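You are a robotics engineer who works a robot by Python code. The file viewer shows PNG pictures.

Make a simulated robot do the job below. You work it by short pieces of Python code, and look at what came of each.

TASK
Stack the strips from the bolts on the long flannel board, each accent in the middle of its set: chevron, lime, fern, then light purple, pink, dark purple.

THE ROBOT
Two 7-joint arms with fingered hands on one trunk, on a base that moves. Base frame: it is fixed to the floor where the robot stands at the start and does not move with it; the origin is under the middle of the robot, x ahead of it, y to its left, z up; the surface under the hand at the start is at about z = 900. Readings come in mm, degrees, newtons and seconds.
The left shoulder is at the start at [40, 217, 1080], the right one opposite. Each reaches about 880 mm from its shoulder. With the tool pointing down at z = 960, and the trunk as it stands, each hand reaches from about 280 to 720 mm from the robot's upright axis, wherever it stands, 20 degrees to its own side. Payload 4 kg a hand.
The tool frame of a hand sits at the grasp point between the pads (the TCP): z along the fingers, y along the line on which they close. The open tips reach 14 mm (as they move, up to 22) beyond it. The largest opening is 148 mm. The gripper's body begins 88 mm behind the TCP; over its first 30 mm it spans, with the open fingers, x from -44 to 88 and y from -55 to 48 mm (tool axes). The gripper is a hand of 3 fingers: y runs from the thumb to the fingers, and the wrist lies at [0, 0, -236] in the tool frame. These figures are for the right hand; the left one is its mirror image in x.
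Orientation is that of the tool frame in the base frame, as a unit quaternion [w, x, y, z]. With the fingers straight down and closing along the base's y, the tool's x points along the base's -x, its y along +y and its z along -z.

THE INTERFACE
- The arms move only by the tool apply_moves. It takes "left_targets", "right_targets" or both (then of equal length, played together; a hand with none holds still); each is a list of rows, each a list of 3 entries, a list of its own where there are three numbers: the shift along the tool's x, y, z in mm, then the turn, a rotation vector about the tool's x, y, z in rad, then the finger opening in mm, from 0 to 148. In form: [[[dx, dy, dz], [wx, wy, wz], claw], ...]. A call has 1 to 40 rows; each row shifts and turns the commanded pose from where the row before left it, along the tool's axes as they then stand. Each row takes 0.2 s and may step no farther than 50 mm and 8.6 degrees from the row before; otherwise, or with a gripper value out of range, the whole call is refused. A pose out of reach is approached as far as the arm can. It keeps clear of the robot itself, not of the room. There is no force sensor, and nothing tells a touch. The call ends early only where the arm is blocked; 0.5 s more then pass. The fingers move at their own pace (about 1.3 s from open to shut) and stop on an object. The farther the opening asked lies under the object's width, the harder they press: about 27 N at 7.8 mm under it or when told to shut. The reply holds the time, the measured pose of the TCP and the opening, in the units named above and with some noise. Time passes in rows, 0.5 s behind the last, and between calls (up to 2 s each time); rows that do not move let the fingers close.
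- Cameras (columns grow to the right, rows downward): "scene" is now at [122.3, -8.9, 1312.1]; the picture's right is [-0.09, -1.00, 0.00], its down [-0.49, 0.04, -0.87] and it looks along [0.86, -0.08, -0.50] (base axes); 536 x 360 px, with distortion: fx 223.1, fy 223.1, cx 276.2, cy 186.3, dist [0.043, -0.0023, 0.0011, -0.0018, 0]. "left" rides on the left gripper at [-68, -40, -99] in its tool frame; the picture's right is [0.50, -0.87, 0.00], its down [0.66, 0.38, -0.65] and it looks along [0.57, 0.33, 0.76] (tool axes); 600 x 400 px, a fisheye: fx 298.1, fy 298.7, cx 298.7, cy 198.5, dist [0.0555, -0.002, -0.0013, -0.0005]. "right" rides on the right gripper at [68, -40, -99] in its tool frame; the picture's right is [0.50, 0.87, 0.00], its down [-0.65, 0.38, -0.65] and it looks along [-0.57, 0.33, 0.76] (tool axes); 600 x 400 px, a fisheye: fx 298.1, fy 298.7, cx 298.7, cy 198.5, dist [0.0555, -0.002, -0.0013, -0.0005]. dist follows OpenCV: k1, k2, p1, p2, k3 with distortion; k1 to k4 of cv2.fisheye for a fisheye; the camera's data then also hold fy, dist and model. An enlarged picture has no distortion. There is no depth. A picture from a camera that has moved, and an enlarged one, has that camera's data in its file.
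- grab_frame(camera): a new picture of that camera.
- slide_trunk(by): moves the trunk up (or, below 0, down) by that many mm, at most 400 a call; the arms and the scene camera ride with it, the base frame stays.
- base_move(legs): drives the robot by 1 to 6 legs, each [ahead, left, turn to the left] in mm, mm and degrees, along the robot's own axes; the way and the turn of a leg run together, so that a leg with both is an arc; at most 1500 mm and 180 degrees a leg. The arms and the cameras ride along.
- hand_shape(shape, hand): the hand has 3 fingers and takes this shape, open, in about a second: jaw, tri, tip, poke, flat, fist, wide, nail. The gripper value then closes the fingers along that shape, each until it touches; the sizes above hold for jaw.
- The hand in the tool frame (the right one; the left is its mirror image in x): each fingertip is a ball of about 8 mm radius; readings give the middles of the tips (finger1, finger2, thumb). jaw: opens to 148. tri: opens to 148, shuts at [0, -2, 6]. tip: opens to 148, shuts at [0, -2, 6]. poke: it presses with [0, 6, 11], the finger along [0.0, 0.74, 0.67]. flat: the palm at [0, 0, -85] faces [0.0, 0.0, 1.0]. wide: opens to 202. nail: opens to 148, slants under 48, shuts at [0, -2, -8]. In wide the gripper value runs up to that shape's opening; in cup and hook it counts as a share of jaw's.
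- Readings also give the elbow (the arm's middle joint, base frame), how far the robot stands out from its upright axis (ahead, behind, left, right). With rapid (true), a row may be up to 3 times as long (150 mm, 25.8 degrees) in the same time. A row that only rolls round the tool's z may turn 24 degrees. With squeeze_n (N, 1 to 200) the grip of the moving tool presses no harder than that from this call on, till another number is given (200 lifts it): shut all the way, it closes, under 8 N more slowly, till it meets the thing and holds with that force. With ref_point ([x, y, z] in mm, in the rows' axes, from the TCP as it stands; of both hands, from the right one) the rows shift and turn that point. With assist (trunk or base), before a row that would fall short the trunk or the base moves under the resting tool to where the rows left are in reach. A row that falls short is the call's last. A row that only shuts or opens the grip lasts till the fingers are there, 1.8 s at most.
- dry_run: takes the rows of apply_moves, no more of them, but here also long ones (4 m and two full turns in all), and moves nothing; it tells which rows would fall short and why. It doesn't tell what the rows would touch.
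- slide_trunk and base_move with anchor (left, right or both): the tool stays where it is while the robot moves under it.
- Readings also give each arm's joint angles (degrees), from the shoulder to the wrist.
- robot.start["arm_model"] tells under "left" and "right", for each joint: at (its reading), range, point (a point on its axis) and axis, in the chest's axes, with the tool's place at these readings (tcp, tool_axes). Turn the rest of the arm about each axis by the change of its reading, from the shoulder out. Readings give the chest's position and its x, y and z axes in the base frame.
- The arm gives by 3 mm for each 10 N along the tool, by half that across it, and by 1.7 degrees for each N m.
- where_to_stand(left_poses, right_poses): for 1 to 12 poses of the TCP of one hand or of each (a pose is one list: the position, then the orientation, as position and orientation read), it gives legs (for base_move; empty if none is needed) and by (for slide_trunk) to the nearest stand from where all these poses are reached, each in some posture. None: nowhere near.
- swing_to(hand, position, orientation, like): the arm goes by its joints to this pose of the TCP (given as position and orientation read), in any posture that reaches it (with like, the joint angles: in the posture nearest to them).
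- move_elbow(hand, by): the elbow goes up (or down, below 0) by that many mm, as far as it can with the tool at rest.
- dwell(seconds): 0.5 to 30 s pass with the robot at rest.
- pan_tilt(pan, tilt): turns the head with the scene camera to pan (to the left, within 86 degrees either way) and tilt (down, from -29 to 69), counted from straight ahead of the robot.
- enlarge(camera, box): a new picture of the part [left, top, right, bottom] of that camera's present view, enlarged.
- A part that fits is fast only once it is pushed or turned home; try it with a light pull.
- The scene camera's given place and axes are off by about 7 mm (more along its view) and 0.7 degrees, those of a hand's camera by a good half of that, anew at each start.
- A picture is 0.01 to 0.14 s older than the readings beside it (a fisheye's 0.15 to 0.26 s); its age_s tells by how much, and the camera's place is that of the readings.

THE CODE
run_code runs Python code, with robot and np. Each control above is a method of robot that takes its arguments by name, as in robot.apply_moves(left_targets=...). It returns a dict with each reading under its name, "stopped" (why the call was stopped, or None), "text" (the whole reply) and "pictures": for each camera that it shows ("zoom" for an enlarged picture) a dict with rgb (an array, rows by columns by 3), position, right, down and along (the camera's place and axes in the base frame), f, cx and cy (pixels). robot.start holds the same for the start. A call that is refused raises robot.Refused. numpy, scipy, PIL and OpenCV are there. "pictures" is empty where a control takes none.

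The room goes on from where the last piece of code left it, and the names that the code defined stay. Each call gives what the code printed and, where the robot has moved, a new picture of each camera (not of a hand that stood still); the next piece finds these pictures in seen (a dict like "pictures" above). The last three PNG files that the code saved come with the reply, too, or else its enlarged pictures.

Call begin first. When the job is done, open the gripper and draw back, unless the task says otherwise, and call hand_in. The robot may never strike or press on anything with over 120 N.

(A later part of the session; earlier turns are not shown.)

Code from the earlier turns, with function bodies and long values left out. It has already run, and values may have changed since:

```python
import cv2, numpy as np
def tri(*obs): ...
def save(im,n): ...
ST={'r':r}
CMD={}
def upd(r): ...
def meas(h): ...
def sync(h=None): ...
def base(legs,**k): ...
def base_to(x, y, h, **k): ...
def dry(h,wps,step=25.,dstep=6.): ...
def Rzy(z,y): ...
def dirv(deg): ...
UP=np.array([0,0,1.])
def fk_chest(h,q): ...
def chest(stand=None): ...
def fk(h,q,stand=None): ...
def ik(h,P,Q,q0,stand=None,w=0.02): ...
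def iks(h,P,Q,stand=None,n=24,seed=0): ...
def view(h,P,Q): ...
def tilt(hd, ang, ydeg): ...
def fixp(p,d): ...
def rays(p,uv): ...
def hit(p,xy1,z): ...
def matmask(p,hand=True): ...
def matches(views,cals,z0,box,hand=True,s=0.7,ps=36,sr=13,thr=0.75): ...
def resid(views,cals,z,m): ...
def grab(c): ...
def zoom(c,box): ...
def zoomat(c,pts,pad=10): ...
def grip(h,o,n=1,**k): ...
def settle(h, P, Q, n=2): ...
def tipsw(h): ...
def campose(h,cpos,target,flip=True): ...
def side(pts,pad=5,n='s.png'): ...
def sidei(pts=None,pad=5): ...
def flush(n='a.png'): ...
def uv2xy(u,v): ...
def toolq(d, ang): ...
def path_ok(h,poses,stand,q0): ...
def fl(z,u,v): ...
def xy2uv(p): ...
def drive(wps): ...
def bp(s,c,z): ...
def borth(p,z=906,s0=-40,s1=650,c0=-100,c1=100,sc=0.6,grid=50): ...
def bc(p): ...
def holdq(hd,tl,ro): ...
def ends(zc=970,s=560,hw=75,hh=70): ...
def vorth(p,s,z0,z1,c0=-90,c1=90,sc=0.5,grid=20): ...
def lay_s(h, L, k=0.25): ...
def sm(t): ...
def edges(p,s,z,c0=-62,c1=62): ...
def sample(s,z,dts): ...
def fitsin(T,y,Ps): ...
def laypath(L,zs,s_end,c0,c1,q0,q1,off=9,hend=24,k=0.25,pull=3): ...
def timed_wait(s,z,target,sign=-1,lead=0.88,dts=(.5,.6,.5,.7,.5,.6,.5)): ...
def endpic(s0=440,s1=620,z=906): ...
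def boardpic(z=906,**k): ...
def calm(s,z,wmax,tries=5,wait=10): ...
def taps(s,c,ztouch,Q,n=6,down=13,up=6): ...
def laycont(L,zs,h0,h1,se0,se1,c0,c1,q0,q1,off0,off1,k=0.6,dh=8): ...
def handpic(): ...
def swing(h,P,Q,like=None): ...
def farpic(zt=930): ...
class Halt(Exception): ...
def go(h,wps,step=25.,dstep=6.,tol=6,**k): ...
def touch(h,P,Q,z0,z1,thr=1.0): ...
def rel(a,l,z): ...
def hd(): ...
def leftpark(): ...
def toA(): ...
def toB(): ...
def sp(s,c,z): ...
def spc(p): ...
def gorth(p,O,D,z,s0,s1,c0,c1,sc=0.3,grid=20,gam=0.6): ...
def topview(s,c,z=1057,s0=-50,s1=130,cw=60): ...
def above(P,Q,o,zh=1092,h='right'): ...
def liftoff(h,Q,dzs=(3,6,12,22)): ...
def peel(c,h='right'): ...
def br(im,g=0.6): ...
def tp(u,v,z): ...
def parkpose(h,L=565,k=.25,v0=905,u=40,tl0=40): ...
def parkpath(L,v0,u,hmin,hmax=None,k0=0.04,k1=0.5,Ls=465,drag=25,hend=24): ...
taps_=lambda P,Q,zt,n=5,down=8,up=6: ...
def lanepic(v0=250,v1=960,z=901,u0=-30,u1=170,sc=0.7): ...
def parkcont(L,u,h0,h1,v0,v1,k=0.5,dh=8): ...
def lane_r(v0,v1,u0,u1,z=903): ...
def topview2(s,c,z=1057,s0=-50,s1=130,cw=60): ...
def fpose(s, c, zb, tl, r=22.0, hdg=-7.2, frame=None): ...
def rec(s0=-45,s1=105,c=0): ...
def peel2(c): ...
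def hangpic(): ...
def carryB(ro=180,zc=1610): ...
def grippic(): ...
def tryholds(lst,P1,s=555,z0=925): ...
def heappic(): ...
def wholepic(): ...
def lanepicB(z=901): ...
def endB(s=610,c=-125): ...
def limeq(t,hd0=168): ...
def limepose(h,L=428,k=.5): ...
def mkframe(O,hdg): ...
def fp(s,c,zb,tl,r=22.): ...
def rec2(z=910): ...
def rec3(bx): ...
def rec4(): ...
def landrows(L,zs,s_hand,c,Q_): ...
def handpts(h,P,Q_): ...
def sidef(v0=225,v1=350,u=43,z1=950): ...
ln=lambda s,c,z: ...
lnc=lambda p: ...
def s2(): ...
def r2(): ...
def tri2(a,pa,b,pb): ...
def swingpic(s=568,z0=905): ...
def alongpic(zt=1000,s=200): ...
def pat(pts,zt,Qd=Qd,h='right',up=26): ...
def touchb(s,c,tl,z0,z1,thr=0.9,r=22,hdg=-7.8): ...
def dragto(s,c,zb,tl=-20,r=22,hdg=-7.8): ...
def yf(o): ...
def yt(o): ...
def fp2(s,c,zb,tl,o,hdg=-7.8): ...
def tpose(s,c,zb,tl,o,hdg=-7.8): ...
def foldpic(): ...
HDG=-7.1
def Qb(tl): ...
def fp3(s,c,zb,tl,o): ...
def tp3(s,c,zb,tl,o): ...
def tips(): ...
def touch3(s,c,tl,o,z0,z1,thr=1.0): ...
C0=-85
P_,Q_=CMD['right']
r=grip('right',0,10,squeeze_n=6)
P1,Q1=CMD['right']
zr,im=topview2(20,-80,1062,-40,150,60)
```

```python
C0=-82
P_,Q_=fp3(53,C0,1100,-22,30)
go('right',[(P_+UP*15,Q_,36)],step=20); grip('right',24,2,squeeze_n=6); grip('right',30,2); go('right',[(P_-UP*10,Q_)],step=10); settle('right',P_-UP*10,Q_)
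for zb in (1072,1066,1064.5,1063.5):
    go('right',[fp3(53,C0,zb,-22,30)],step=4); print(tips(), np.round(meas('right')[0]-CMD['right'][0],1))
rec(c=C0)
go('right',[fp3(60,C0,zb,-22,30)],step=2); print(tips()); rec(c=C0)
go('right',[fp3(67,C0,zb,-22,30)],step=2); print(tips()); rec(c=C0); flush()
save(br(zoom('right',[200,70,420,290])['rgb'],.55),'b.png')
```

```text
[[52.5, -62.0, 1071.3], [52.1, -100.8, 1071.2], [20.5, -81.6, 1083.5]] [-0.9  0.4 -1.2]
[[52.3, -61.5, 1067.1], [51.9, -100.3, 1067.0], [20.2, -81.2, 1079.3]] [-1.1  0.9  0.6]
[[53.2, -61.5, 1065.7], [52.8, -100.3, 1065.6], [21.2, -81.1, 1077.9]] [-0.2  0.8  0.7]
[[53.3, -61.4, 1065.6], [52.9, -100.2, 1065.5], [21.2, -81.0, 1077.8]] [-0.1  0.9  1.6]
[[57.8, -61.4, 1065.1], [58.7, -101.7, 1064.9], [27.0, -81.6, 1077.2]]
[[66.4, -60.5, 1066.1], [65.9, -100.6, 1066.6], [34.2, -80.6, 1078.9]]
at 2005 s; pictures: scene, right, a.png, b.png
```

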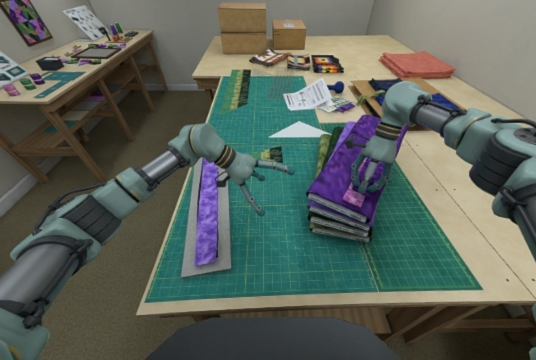

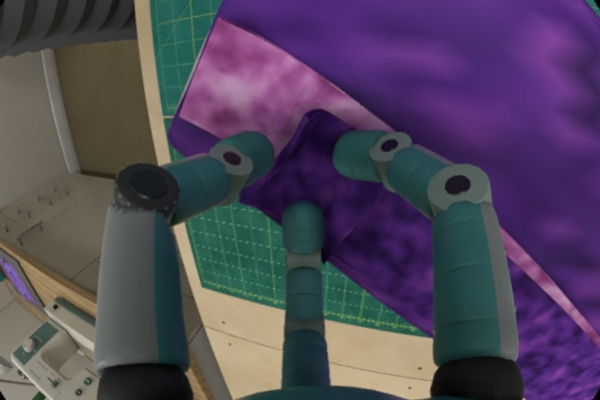

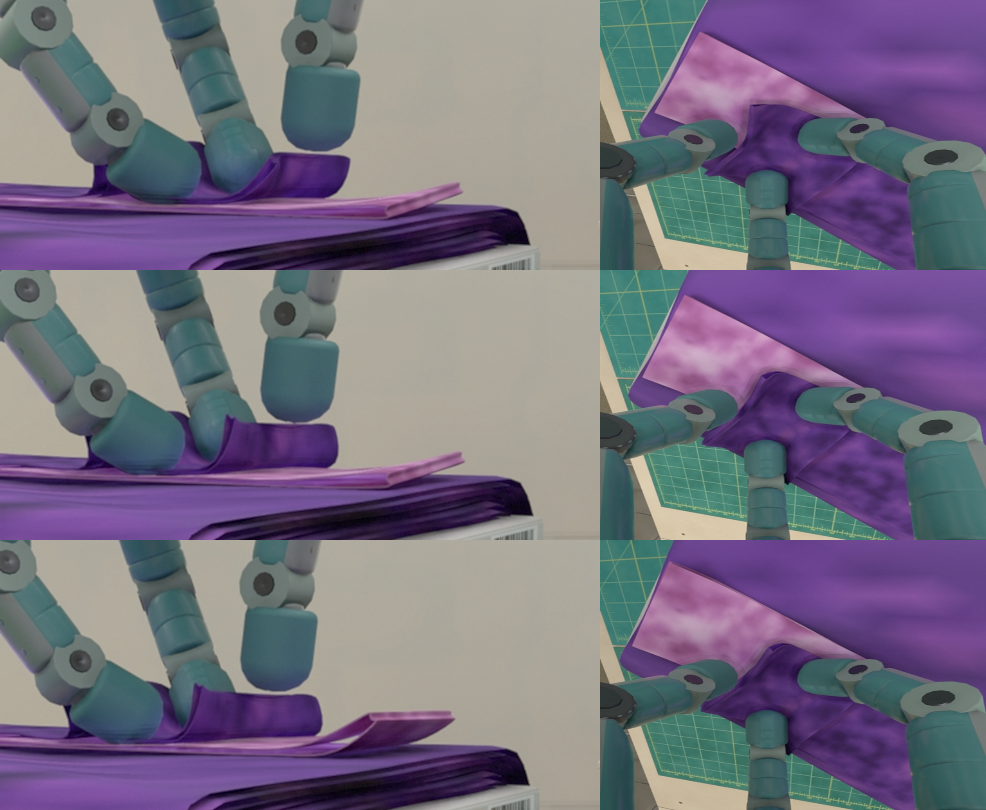

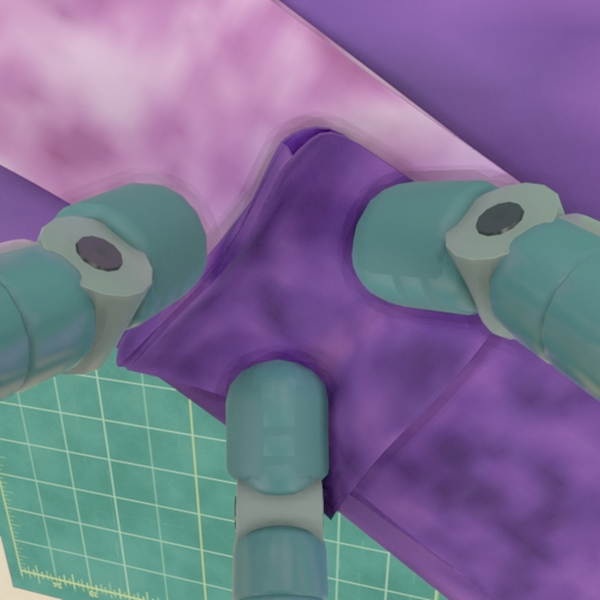

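```python
go('right',[(*fp3(66.5,C0,1063.3,t,30),30,1) for t in (-18,-14,-10,-6,-3,-1)]); print(tips()); rec(c=C0)
go('right',[(*tp3(33,C0,1061.5,-1,26),26,3)]); print(tips()); 
go('right',[(*tp3(34,C0,1061,-1,22),22,3)]); print(tips()); rec(c=C0)
go('right',[(*tp3(35,C0,1061,-1,18),18,3)]); print(tips()); rec(c=C0); flush()
save(br(zoom('right',[200,70,420,290])['rgb'],.55),'b.png')
```

```text
[[65.0, -61.0, 1064.3], [66.3, -102.3, 1063.9], [30.3, -80.9, 1064.9]]
[[62.4, -64.4, 1065.8], [63.5, -98.7, 1064.7], [31.1, -81.1, 1064.4]]
[[57.7, -68.6, 1063.7], [57.2, -92.7, 1063.2], [36.5, -80.7, 1064.0]]
[[56.5, -71.9, 1065.9], [56.4, -90.7, 1065.5], [38.4, -81.9, 1063.9]]
at 2011 s; pictures: scene, right, a.png, b.png
```

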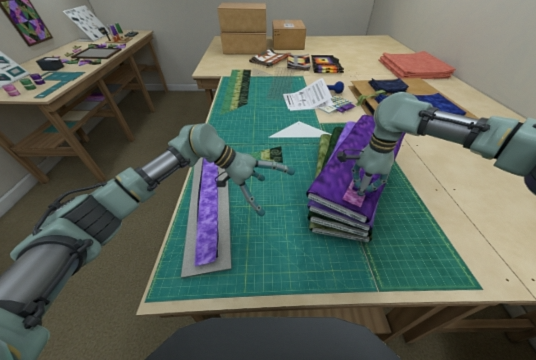

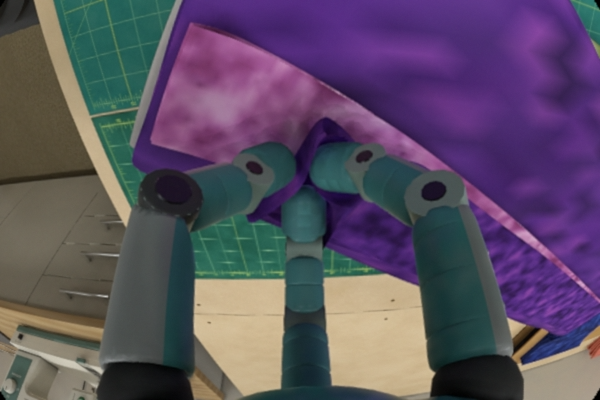

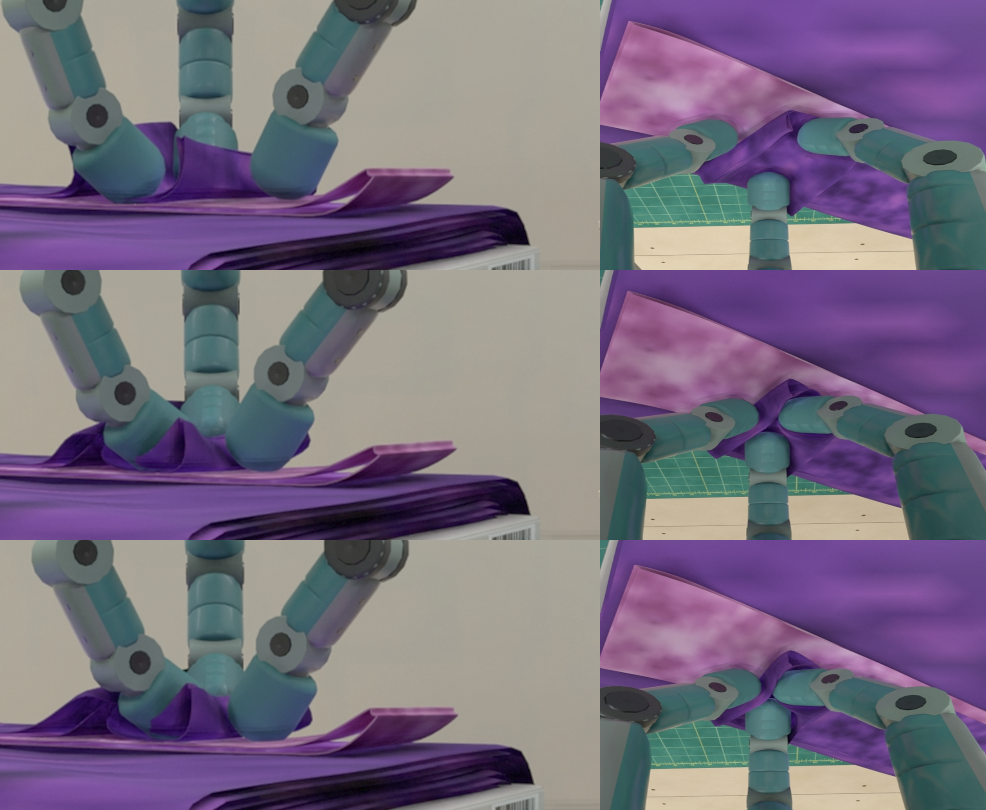

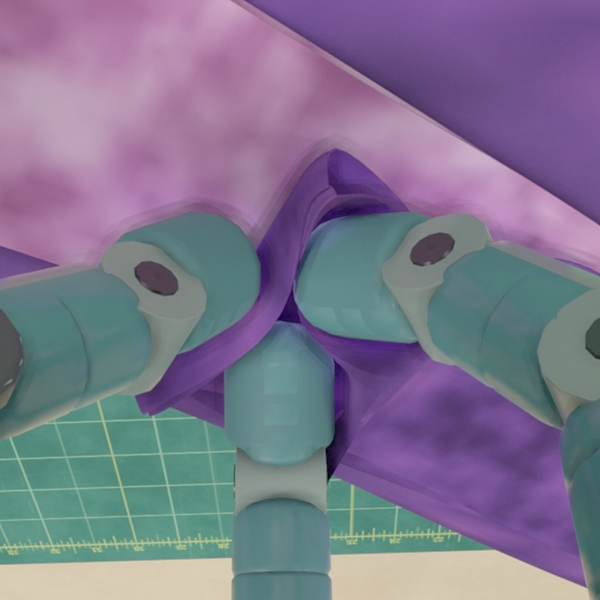

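```python
r=grip('right',0,10,squeeze_n=6); print(tips(), r['right_opening']); rec(c=C0)
P1,Q1=CMD['right']; liftoff('right',Q1); rec(c=C0); flush()
save(br(zoom('right',[200,70,420,290])['rgb'],.55),'b.png')
```

```text
[[55.4, -73.8, 1065.2], [55.5, -90.6, 1065.2], [38.4, -82.2, 1064.4]] 11.6
[ 795.4 -260.2 1089. ] 9.1 [[8.4, 4.8, 3.9], [-8.4, 4.8, 3.7], [-0.5, -11.4, 5.2]]
at 2017 s; pictures: scene, right, a.png, b.png
```

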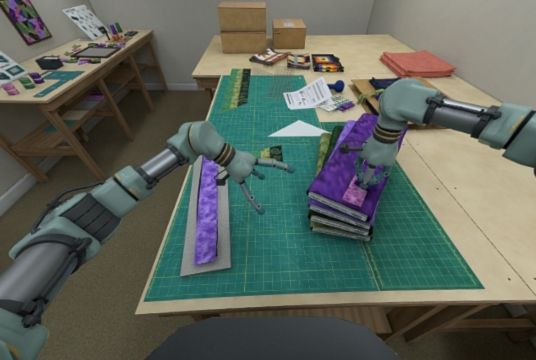

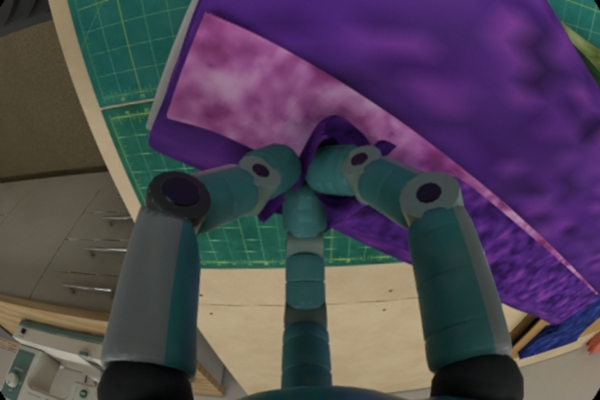

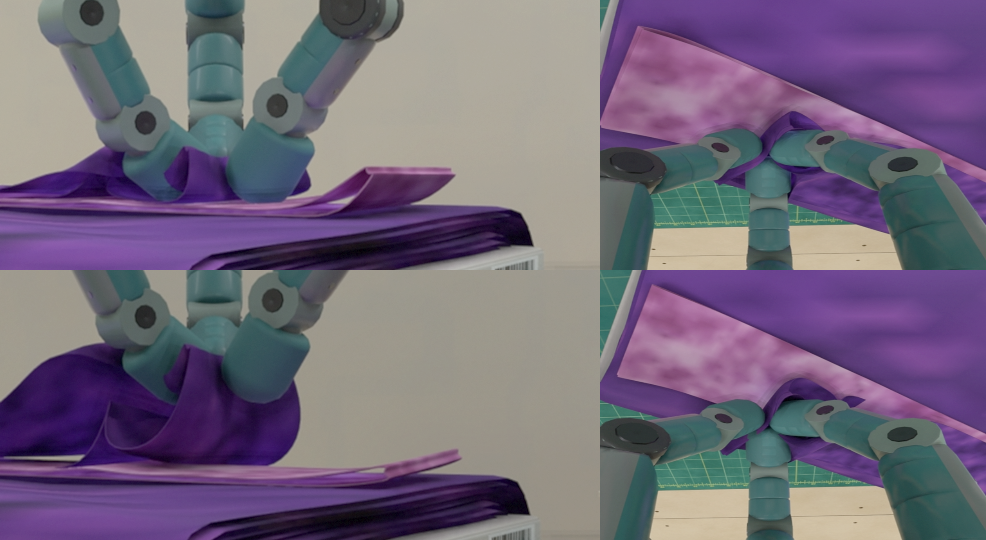

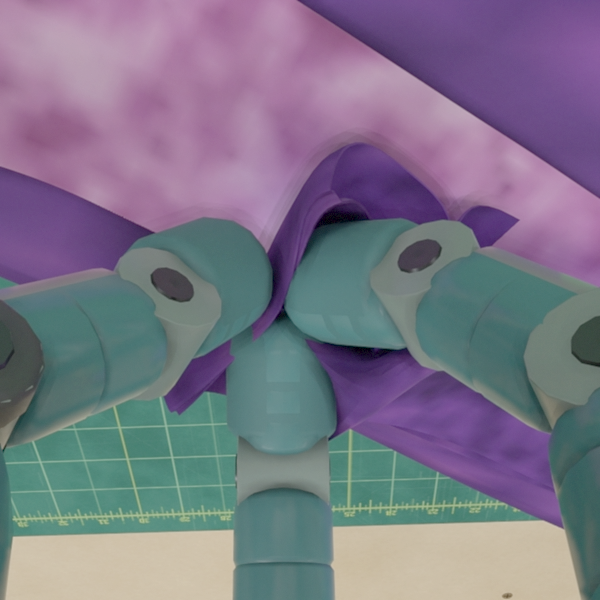

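```python
go('right',[(sp(45,C0,1130),holdq(-7.2,0,180)),(sp(50,C0,1180),holdq(-7.2,0,180))],step=6,dstep=3)
z=zoomat('left',[sp(-30,-80,1040),sp(200,-80,1040),sp(40,-80,1210)],3); save(br(z['rgb'][::-1,::-1],.6),'a.png')
save(br(zoom('right',[200,70,420,290])['rgb'],.55),'b.png'); print(ST['r']['right_fingertips'])
z=zoomat('scene',[sp(-20,-30,1100),sp(-20,-125,1100),sp(90,-30,1210),sp(90,-125,1210)],3); save(br(z['rgb'],.6),'c.png')
```

```text
[[8.4, 4.8, 3.9], [-8.4, 4.8, 3.7], [-0.5, -11.4, 5.2]]
at 2021 s; pictures: scene, right, a.png, b.png, c.png
```

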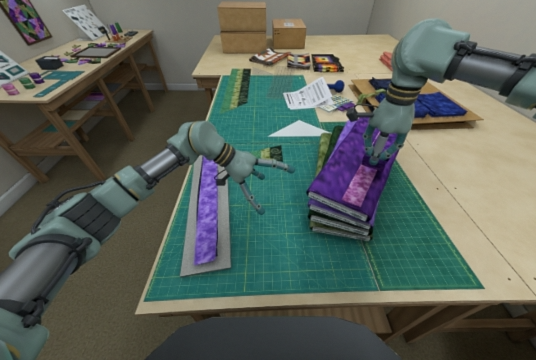

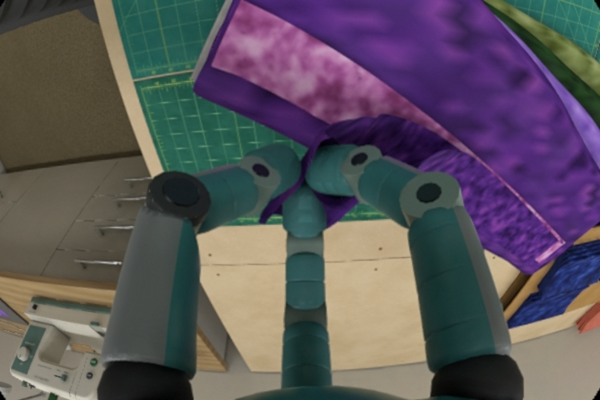

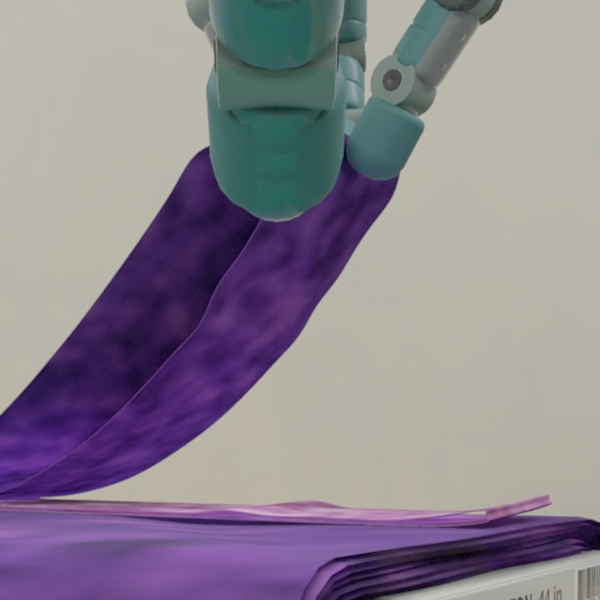

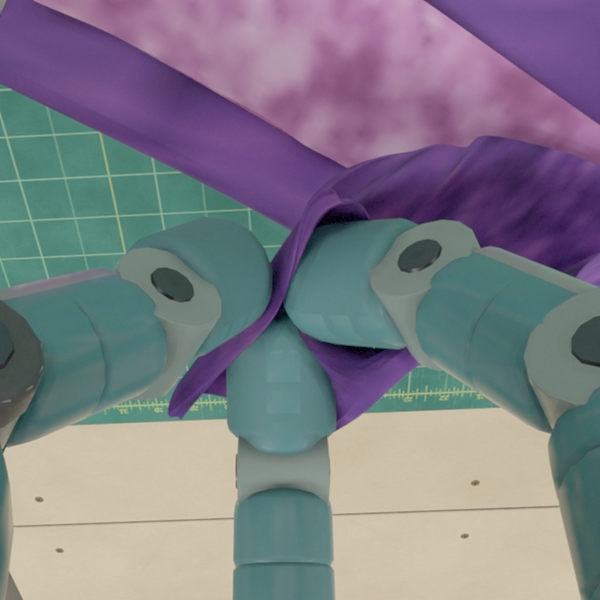

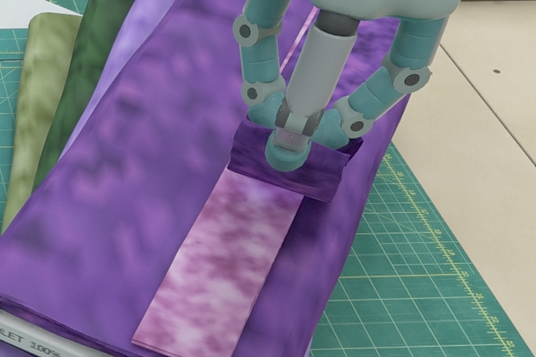

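```python
go('right',[(sp(65,C0,1250),holdq(-7.2,0,180)),(sp(115,C0,1410),holdq(-7.2,32,180)),(sp(170,C0,1620),holdq(-7.2,70,180))],step=10,dstep=3)
robot.dwell(seconds=1)
z=zoomat('scene',[sp(-40,-20,1050),sp(-40,-125,1050),sp(560,-20,1055),sp(560,-125,1055),sp(170,-70,1200)],3); save(br(z['rgb'],.8),'b.png'); print(ST['r']['right_fingertips'],ST['r']['right_joint angles'])
z=zoomat('left',[sp(50,-70,1040),sp(300,-70,1040),sp(170,-70,1250)],3); save(br(z['rgb'][::-1,::-1],.7),'a.png')
```

```text
[[8.4, 4.8, 3.9], [-8.4, 4.8, 3.7], [-0.5, -11.4, 5.2]] [130.9, 27.7, -90.5, 66.2, 86.5, -109.0, 92.5]
at 2033 s; pictures: scene, right, b.png, a.png
```

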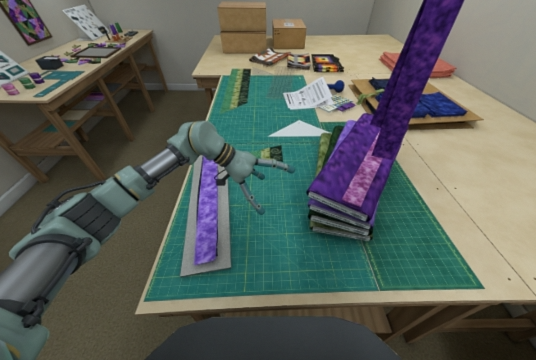

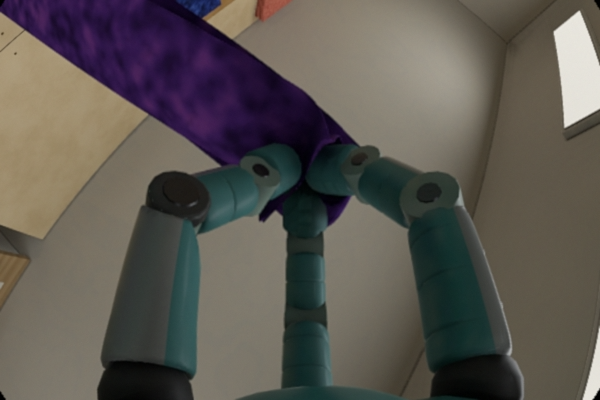

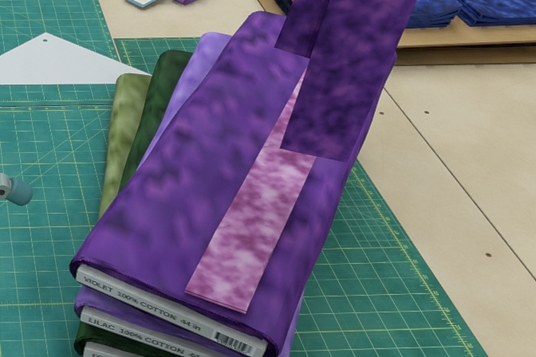

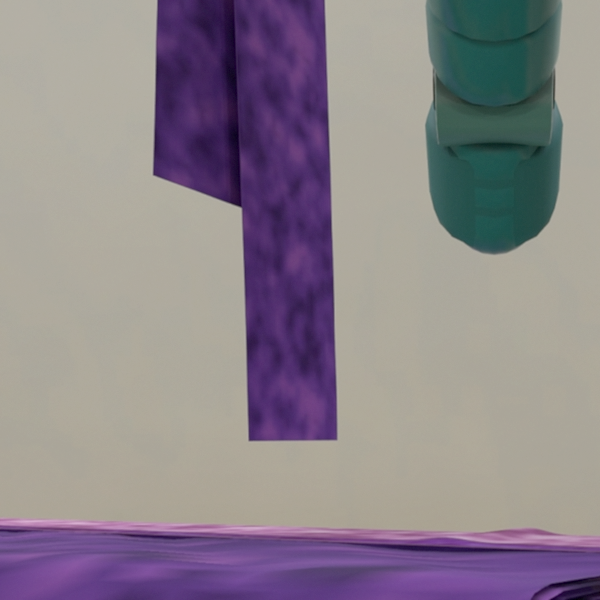

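```python
leftpark()
go('right',[(rel(560,-60,1610),holdq(hd()+10,60,180)),(rel(520,-20,1500),holdq(hd()+60,45,180))],step=10,dstep=2.5)
upd(robot.pan_tilt(pan=0,tilt=10))
p=meas('right')[0]; print(xy2uv(p[:2]), ST['r']['right_joint angles'])
PL2,QL2=campose('left',p+dirv(hd()+90)*300+UP*40+dirv(hd())*30,p-UP*20); print(ik('left',PL2,QL2,ST['r']['left_joint angles']))
z=zoomat('scene',[p+dirv(hd()+90)*70+UP*50,p-dirv(hd()+90)*50-UP*90],3); save(br(z['rgb'],.55),'a.png')
save(br(zoom('right',[200,70,420,290])['rgb'],.55),'b.png')
```

```text
[182.7 372.6] [114.7, 26.5, -61.2, 85.0, 136.7, -102.3, 42.0]
(array([ 123.4,   22.9,  -80.1,   35.7, -110.2,  150.3,    0.3]), np.float64(0.11446826014829498), 13.673987078585412)
at 2050 s; pictures: scene, right, left, a.png, b.png
```

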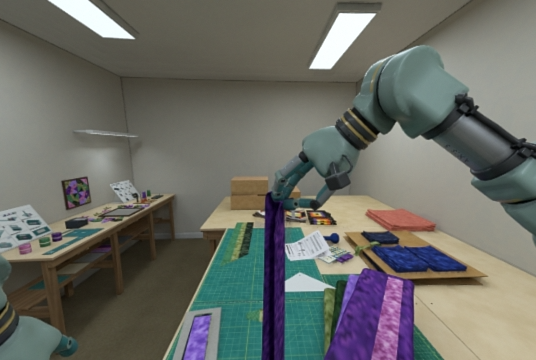

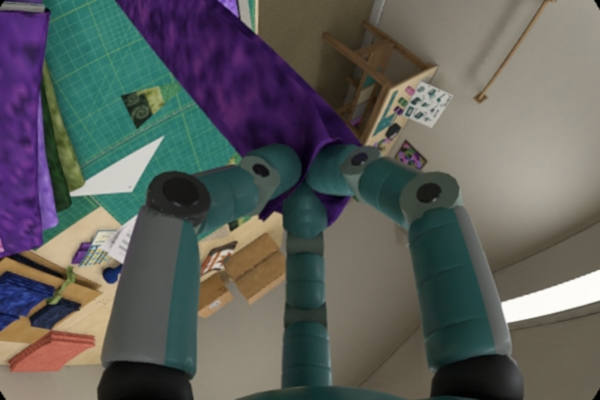

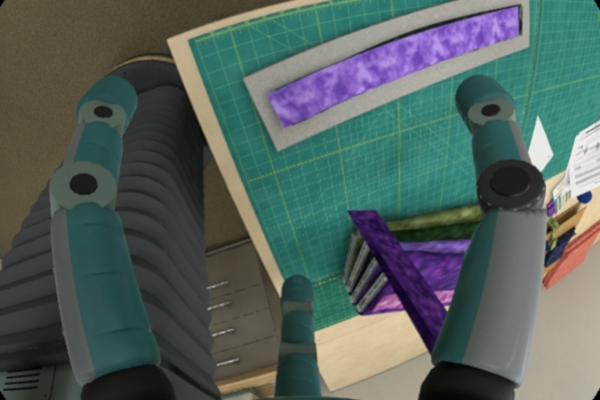

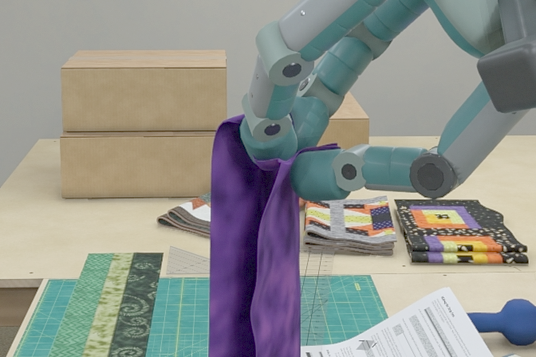

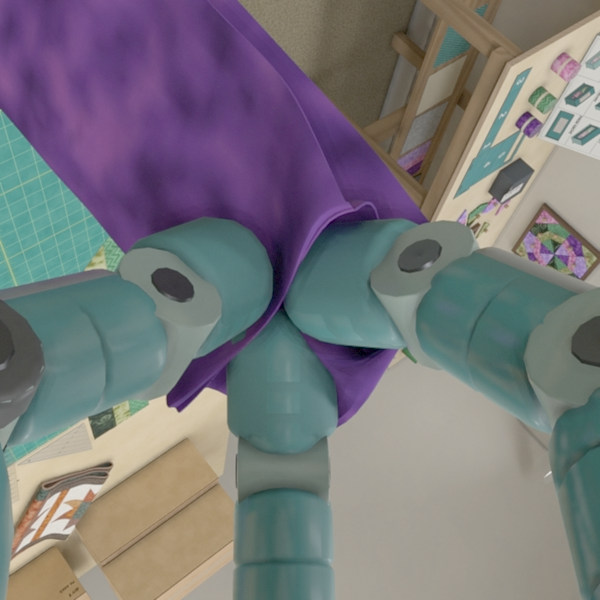

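```python
upd(robot.pan_tilt(pan=0,tilt=45))
a=zoomat('scene',[tp(-60,150,901),tp(-60,520,901),tp(760,150,901),tp(760,520,901)],2)
pk,pkc,PKO,PKD=mkframe(tp(-30,335,0),25.5)
im=gorth(a,PKO,PKD,901,-50,780,-190,190,sc=0.8,grid=50,gam=.8); save(im,'a.png')
print(ST['r']['stands out'])
x,y=uv2xy(-320,200)
for v_ in (340,240,160):
  x,y=uv2xy(-325,v_)
  for tl in (55,70):
    print(v_,tl,ik('right',pk(505,0,1445),holdq(25.5,tl,180),ST['r']['right_joint angles'],stand=(x,y,24.5,1335)))
```

```text
[558.0, 276.0, 610.0, 434.0]
340 55 (array([112.9, -15.8, -92.6,  11.1,  96.3, -69.1,  49.2]), np.float64(6.7925938759528), 7.215583012342522)
340 70 (array([107.9,  -1.9, -86.4,  47.2,  64.8, -70.5,  78.6]), np.float64(0.024627658629664474), 21.149987451868935)
240 55 (array([112.1,   3.3, -86.4,  35.8,  90.5, -75.9,  56.7]), np.float64(0.022928655154636206), 26.349057098932036)
240 70 (array([103.4,  12.7, -77.2,  61.3,  61.7, -74.5,  74.4]), np.float64(0.024863423804255727), 35.65742964374948)
160 55 (array([110.5,  13.7, -82.1,  43.4,  89.1, -77.1,  53.3]), np.float64(0.015122356401553728), 36.749912068859075)
160 70 (array([100.9,  21.9, -72.4,  65.9,  62.6, -72.9,  67.2]), np.float64(0.024922986044187044), 44.866252954058396)
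at 2053 s; pictures: scene, a.png
```

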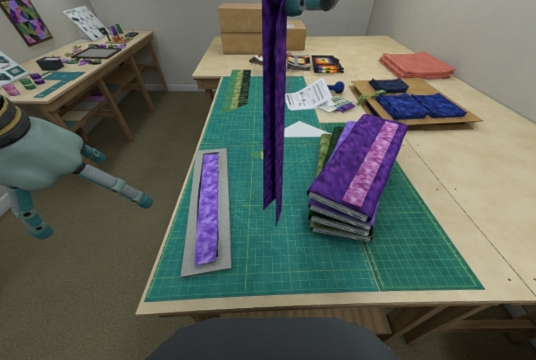

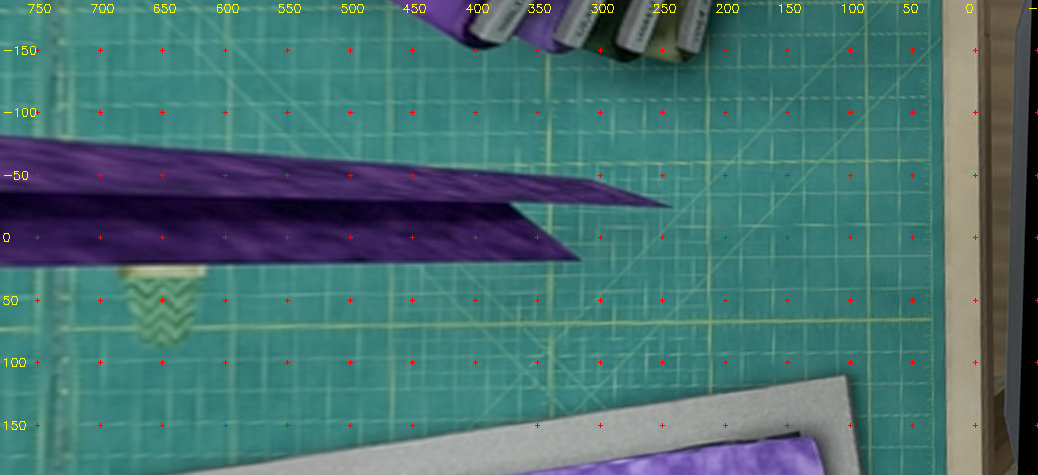

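```python
def laygen(fr,L,zs,h0,h1,se0,se1,c0,c1,q0,q1,off0,off1,k=0.6,dh=8):
    n=max(2,int(np.ceil((h0-h1)/dh))); out=[]
    for t in np.linspace(0,1,n+1)[1:]:
        h=h0+(h1-h0)*t
        out.append((fr(se0+(se1-se0)*t-lay_s(h,L,k)-(off0+(off1-off0)*t),c0+(c1-c0)*t,zs+h),holdq(*(np.array(q0)+(np.array(q1)-np.array(q0))*t)),None,1))
    return out
def landgen(fr,L,zs,s_hand,c,Q_):
    return [(fr(s_hand-ds_,c,zs+L-dl),Q_,None,1) for dl,ds_ in ((-11,10),(-6,20),(0,30),(6,40),(12,50),(18,59),(25,68),(32,78),(40,90),(48,102),(56,114))]
go('right',[(pk(260,0,1490),holdq(25.5,60,180))],step=10,dstep=2.5)
r=base_to(*uv2xy(-335,200),24.5,anchor='right'); sync('right'); sync('left'); print(r['stopped'])
go('right',[(pk(500,0,1465),holdq(25.5,62,180))],step=8,dstep=2.5)
robot.dwell(seconds=2)
q=ST['r']['right_joint angles']; print(q)
Wa=laygen(pk,532,900.5,476,250,505,503,0,0,(25.5,62,180),(25.5,62,180),10,5,k=.4,dh=60)
Wb=laygen(pk,532,900.5,250,5,503,499,0,0,(25.5,62,180),(25.5,78,180),5,3,k=.4,dh=40)
for u_,W_ in ((-335,Wa),(-500,Wa),(-560,Wb),(-640,Wb)):
    m,qs=path_ok('right',[w[:2] for w in W_],(*uv2xy(u_,200),24.5,1335),q); print(u_,m); print(np.round(qs[-1]))
p=meas('right')[0]
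z=zoomat('scene',[pk(500,70,890),pk(500,-70,890),pk(500,0,1080)],3); save(br(z['rgb'],.7),'a.png')
```

```text
None
[110.8, 12.3, -80.6, 49.2, 79.8, -75.0, 61.1]
-335 -58.12310020426281
[ 115.   14. -124.  141.   90. -111.  169.]
-500 18.54872763559912
[  78.   36.  -91.  125.   50. -107.  125.]
-560 22.31832943424645
[  38.   31. -102.  104.  -14. -100.  141.]
-640 37.05521361387633
[ 41.  28. -95.  92. -17. -84. 135.]
at 2072 s; pictures: scene, right, left, a.png
```

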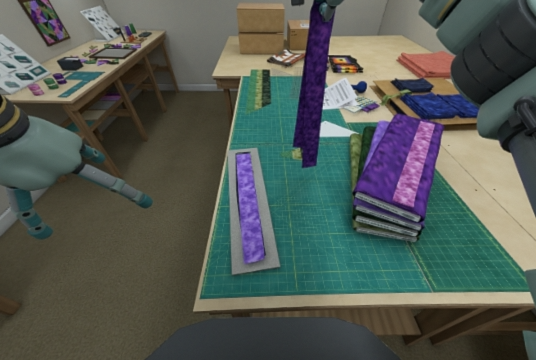

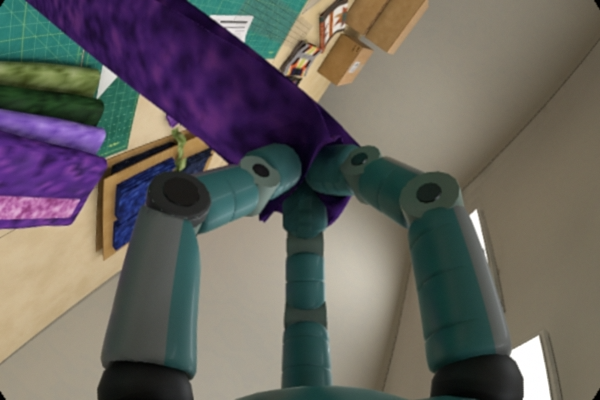

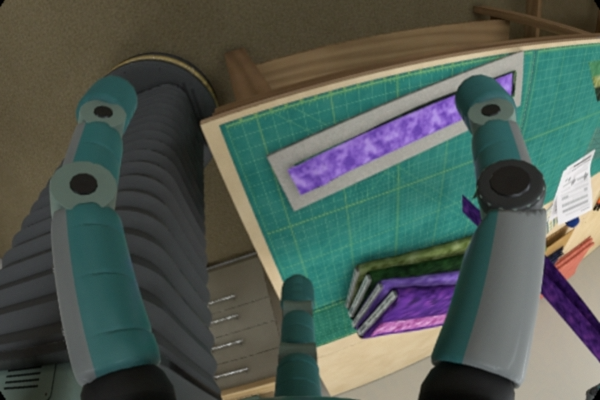

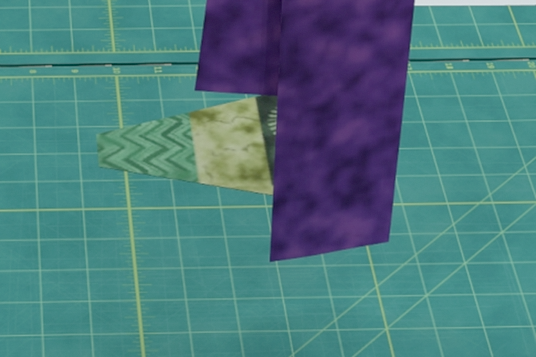

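```python
go('left',[campose('left',tp(150,60,1130),pk(480,0,980))],step=30)
robot.dwell(seconds=1)
box=[pk(440,70,890),pk(560,-70,890),pk(500,0,1060),pk(560,70,890),pk(440,-70,890)]
a=zoomat('scene',box,3); b=zoomat('left',box,3)
A=np.zeros((600,536,3),np.uint8); A[:357]=a['rgb']; save(br(np.hstack([b['rgb'][::-1,::-1],A]),.7),'a.png')
```

```text
at 2077 s; pictures: scene, left, a.png
```

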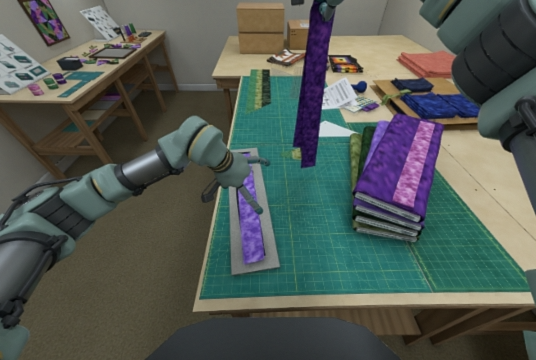

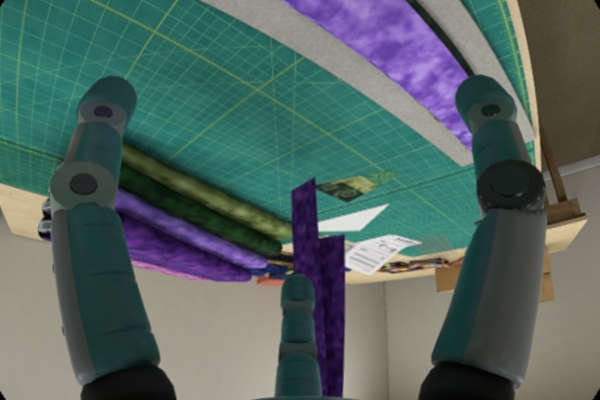

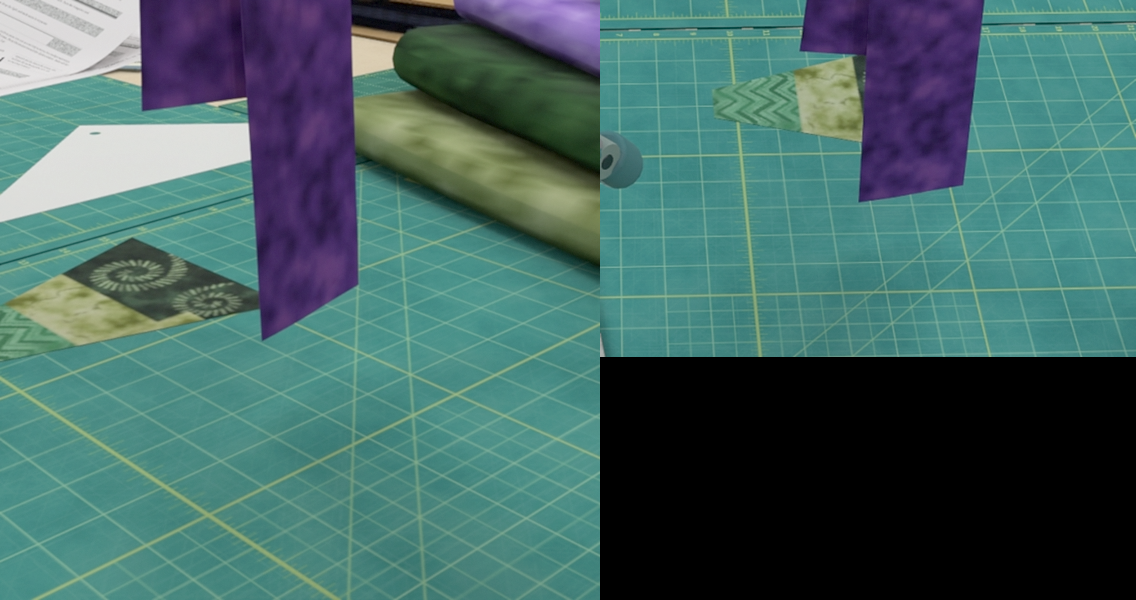

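```python
def tri3(a,pa,b,pb,f=pkc):
    X,e=tri((a,pa[0]-600,pa[1]),(b,599-pb[0],599-pb[1])); return np.round(f(X),1),e
print(tri3(a,(860,201),b,(262,340)),tri3(a,(963,185),b,(358,284)),tri3(a,(801,51),b,(142,110)), pkc(meas('right')[0]))
```

```text
(array([512.9,   6. , 931.7]), [0.9, 0.9]) (array([522.2, -55.1, 935.7]), [1.3, 1.3]) (array([ 526.7,   45.3, 1027.9]), [1.1, 1.1]) [ 500.2   -2.1 1465.4]
at 2077 s; pictures: none, as the robot has not moved
```

```python
leftpark()
Qh=holdq(19,62,180); L=532; ZS=900.5
go('right',[(pk(505,6,1450),Qh,None,10)])
go('right',landgen(pk,L,ZS,505,6,Qh))
go('right',laygen(pk,L,ZS,476,380,520,512,6,4,(19,62,180),(23,62,180),520-391-lay_s(476,L,.5),12,k=.5))
robot.dwell(seconds=.5)
def parkpic(z=902):
    a=zoomat('scene',[pk(-60,-90,z),pk(-60,90,z),pk(600,-90,z),pk(600,90,z)],2); return gorth(a,PKO,PKD,z,-70,600,-100,100,sc=0.6,grid=50,gam=.7)
save(parkpic(),'a.png'); print(pkc(meas('right')[0]), ST['r']['right_joint angles'])
```

```text
[ 247.3    0.1 1279.2] [109.0, 33.8, -98.1, 132.8, 80.1, -113.9, 139.1]
at 2091 s; pictures: scene, right, left, a.png
```

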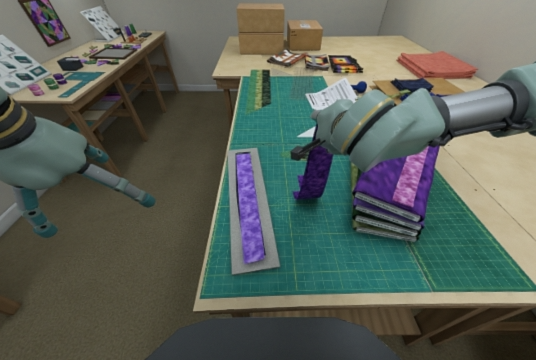

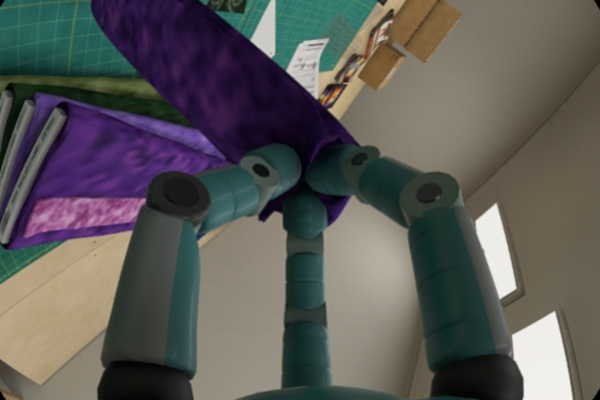

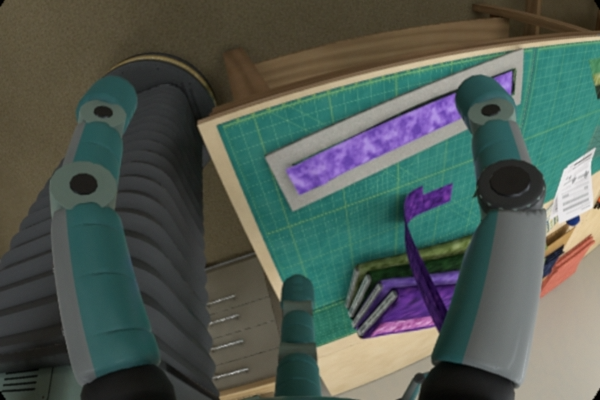

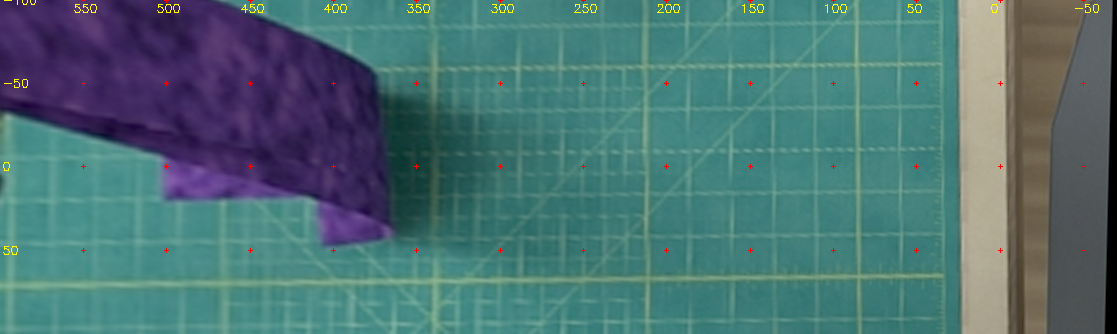

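```python
r=base_to(*uv2xy(-520,200),24.5,anchor='right'); sync('right'); sync('left'); print(r['stopped'])
p=pkc(CMD['right'][0]); h0=p[2]-ZS; off0=501-p[0]-lay_s(h0,L,.4); print(p,off0)
go('right',laygen(pk,L,ZS,h0,230,501,501,p[1],0,(23,62,180),(25.5,62,180),off0,5,k=.4))
r=base_to(*uv2xy(-640,200),24.5,anchor='right'); sync('right'); sync('left'); print(r['stopped'])
p=pkc(CMD['right'][0]); h0=p[2]-ZS; off0=501-p[0]-lay_s(h0,L,.4); print(p,off0)
go('right',laygen(pk,L,ZS,h0,50,501,501,p[1],0,(25.5,62,180),(25.5,72,180),off0,3,k=.4))
PLE,QLE=campose('left',pk(20,330,990),pk(0,0,930)); print(handpts('left',PLE,QLE)[:,2].min(), [pkc(t).round() for t in handpts('left',PLE,QLE)[:3]], ik('left',PLE,QLE,ST['r']['left_joint angles']))
save(parkpic(),'a.png'); print(pkc(meas('right')[0]), ST['r']['right_joint angles'])
```

```text
None
[ 246.9    3.1 1280.1] 10.626522402332114
None
[  97.     0.7 1131. ] 3.367087005673625
932.094589108626 [array([   8.,  139., 1009.]), array([-57., 239., 932.]), array([ 84., 230., 932.])] (array([  63.5,   19.3,  -61.8,   46.8, -108.8,   88.4,   17.2]), np.float64(0.045079302072547615), 42.27922012003515)
[-22.6   1.9 951.1] [58.4, 30.2, -106.6, 103.5, 5.3, -93.2, 137.3]
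at 2109 s; pictures: scene, right, left, a.png
```

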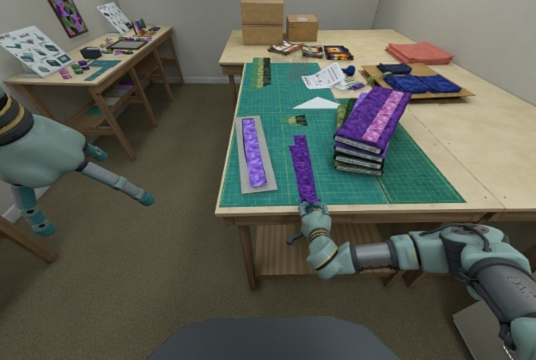

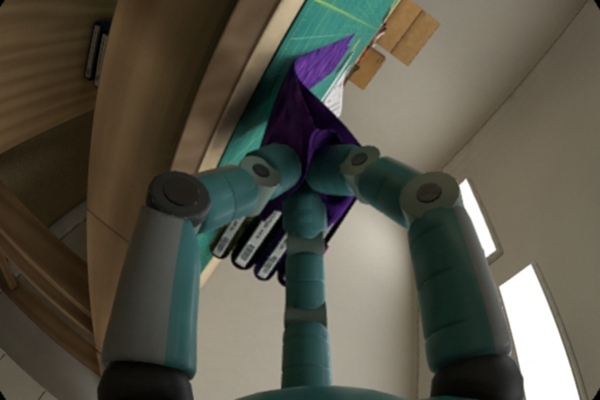

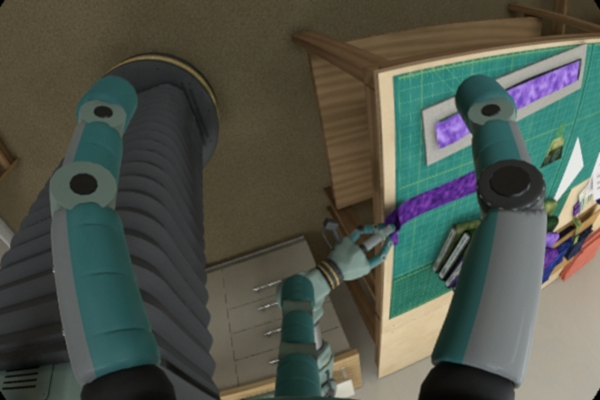

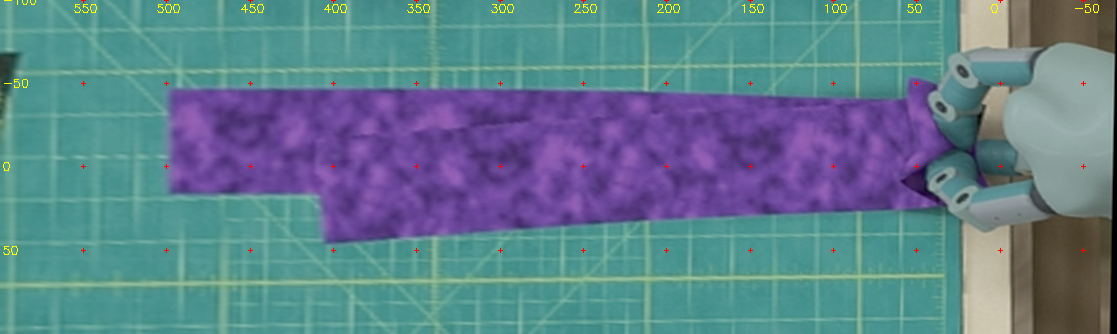

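```python
PLE,QLE=campose('left',pk(-30,330,985),pk(0,0,945)); print(handpts('left',PLE,QLE)[:,2].min(), ik('left',PLE,QLE,ST['r']['left_joint angles']))
go('left',[(PLE+UP*90,QLE),(PLE,QLE)],step=30)
def edgepic(z0=870,z1=975,s0=-70,s1=80):
    z=zoomat('left',[pk(s0,0,z0),pk(s1,0,z0),pk(s0,0,z1),pk(s1,0,z1)],2)['rgb'][::-1,::-1]
    return np.hstack([br(z[130:470],.55),br(cv2.resize(zoom('right',[160,50,480,274])['rgb'],(486,340)),.55)])
o=[edgepic()]
Qe=holdq(25.5,78,180)
go('right',[(pk(-31,0,925),Qe),(pk(-34,0,910),Qe)],step=5,dstep=2); o.append(edgepic()); print(pkc(meas('right')[0]))
save(np.vstack(o),'a.png')
```

```text
932.8632670428143 (array([  55.4,   28. ,  -57.8,   69.2, -110. ,   78.3,   38.9]), np.float64(0.0182061940299603), 51.01251275976484)
[-33.5   0.3 909.2]
at 2116 s; pictures: scene, right, left, a.png
```

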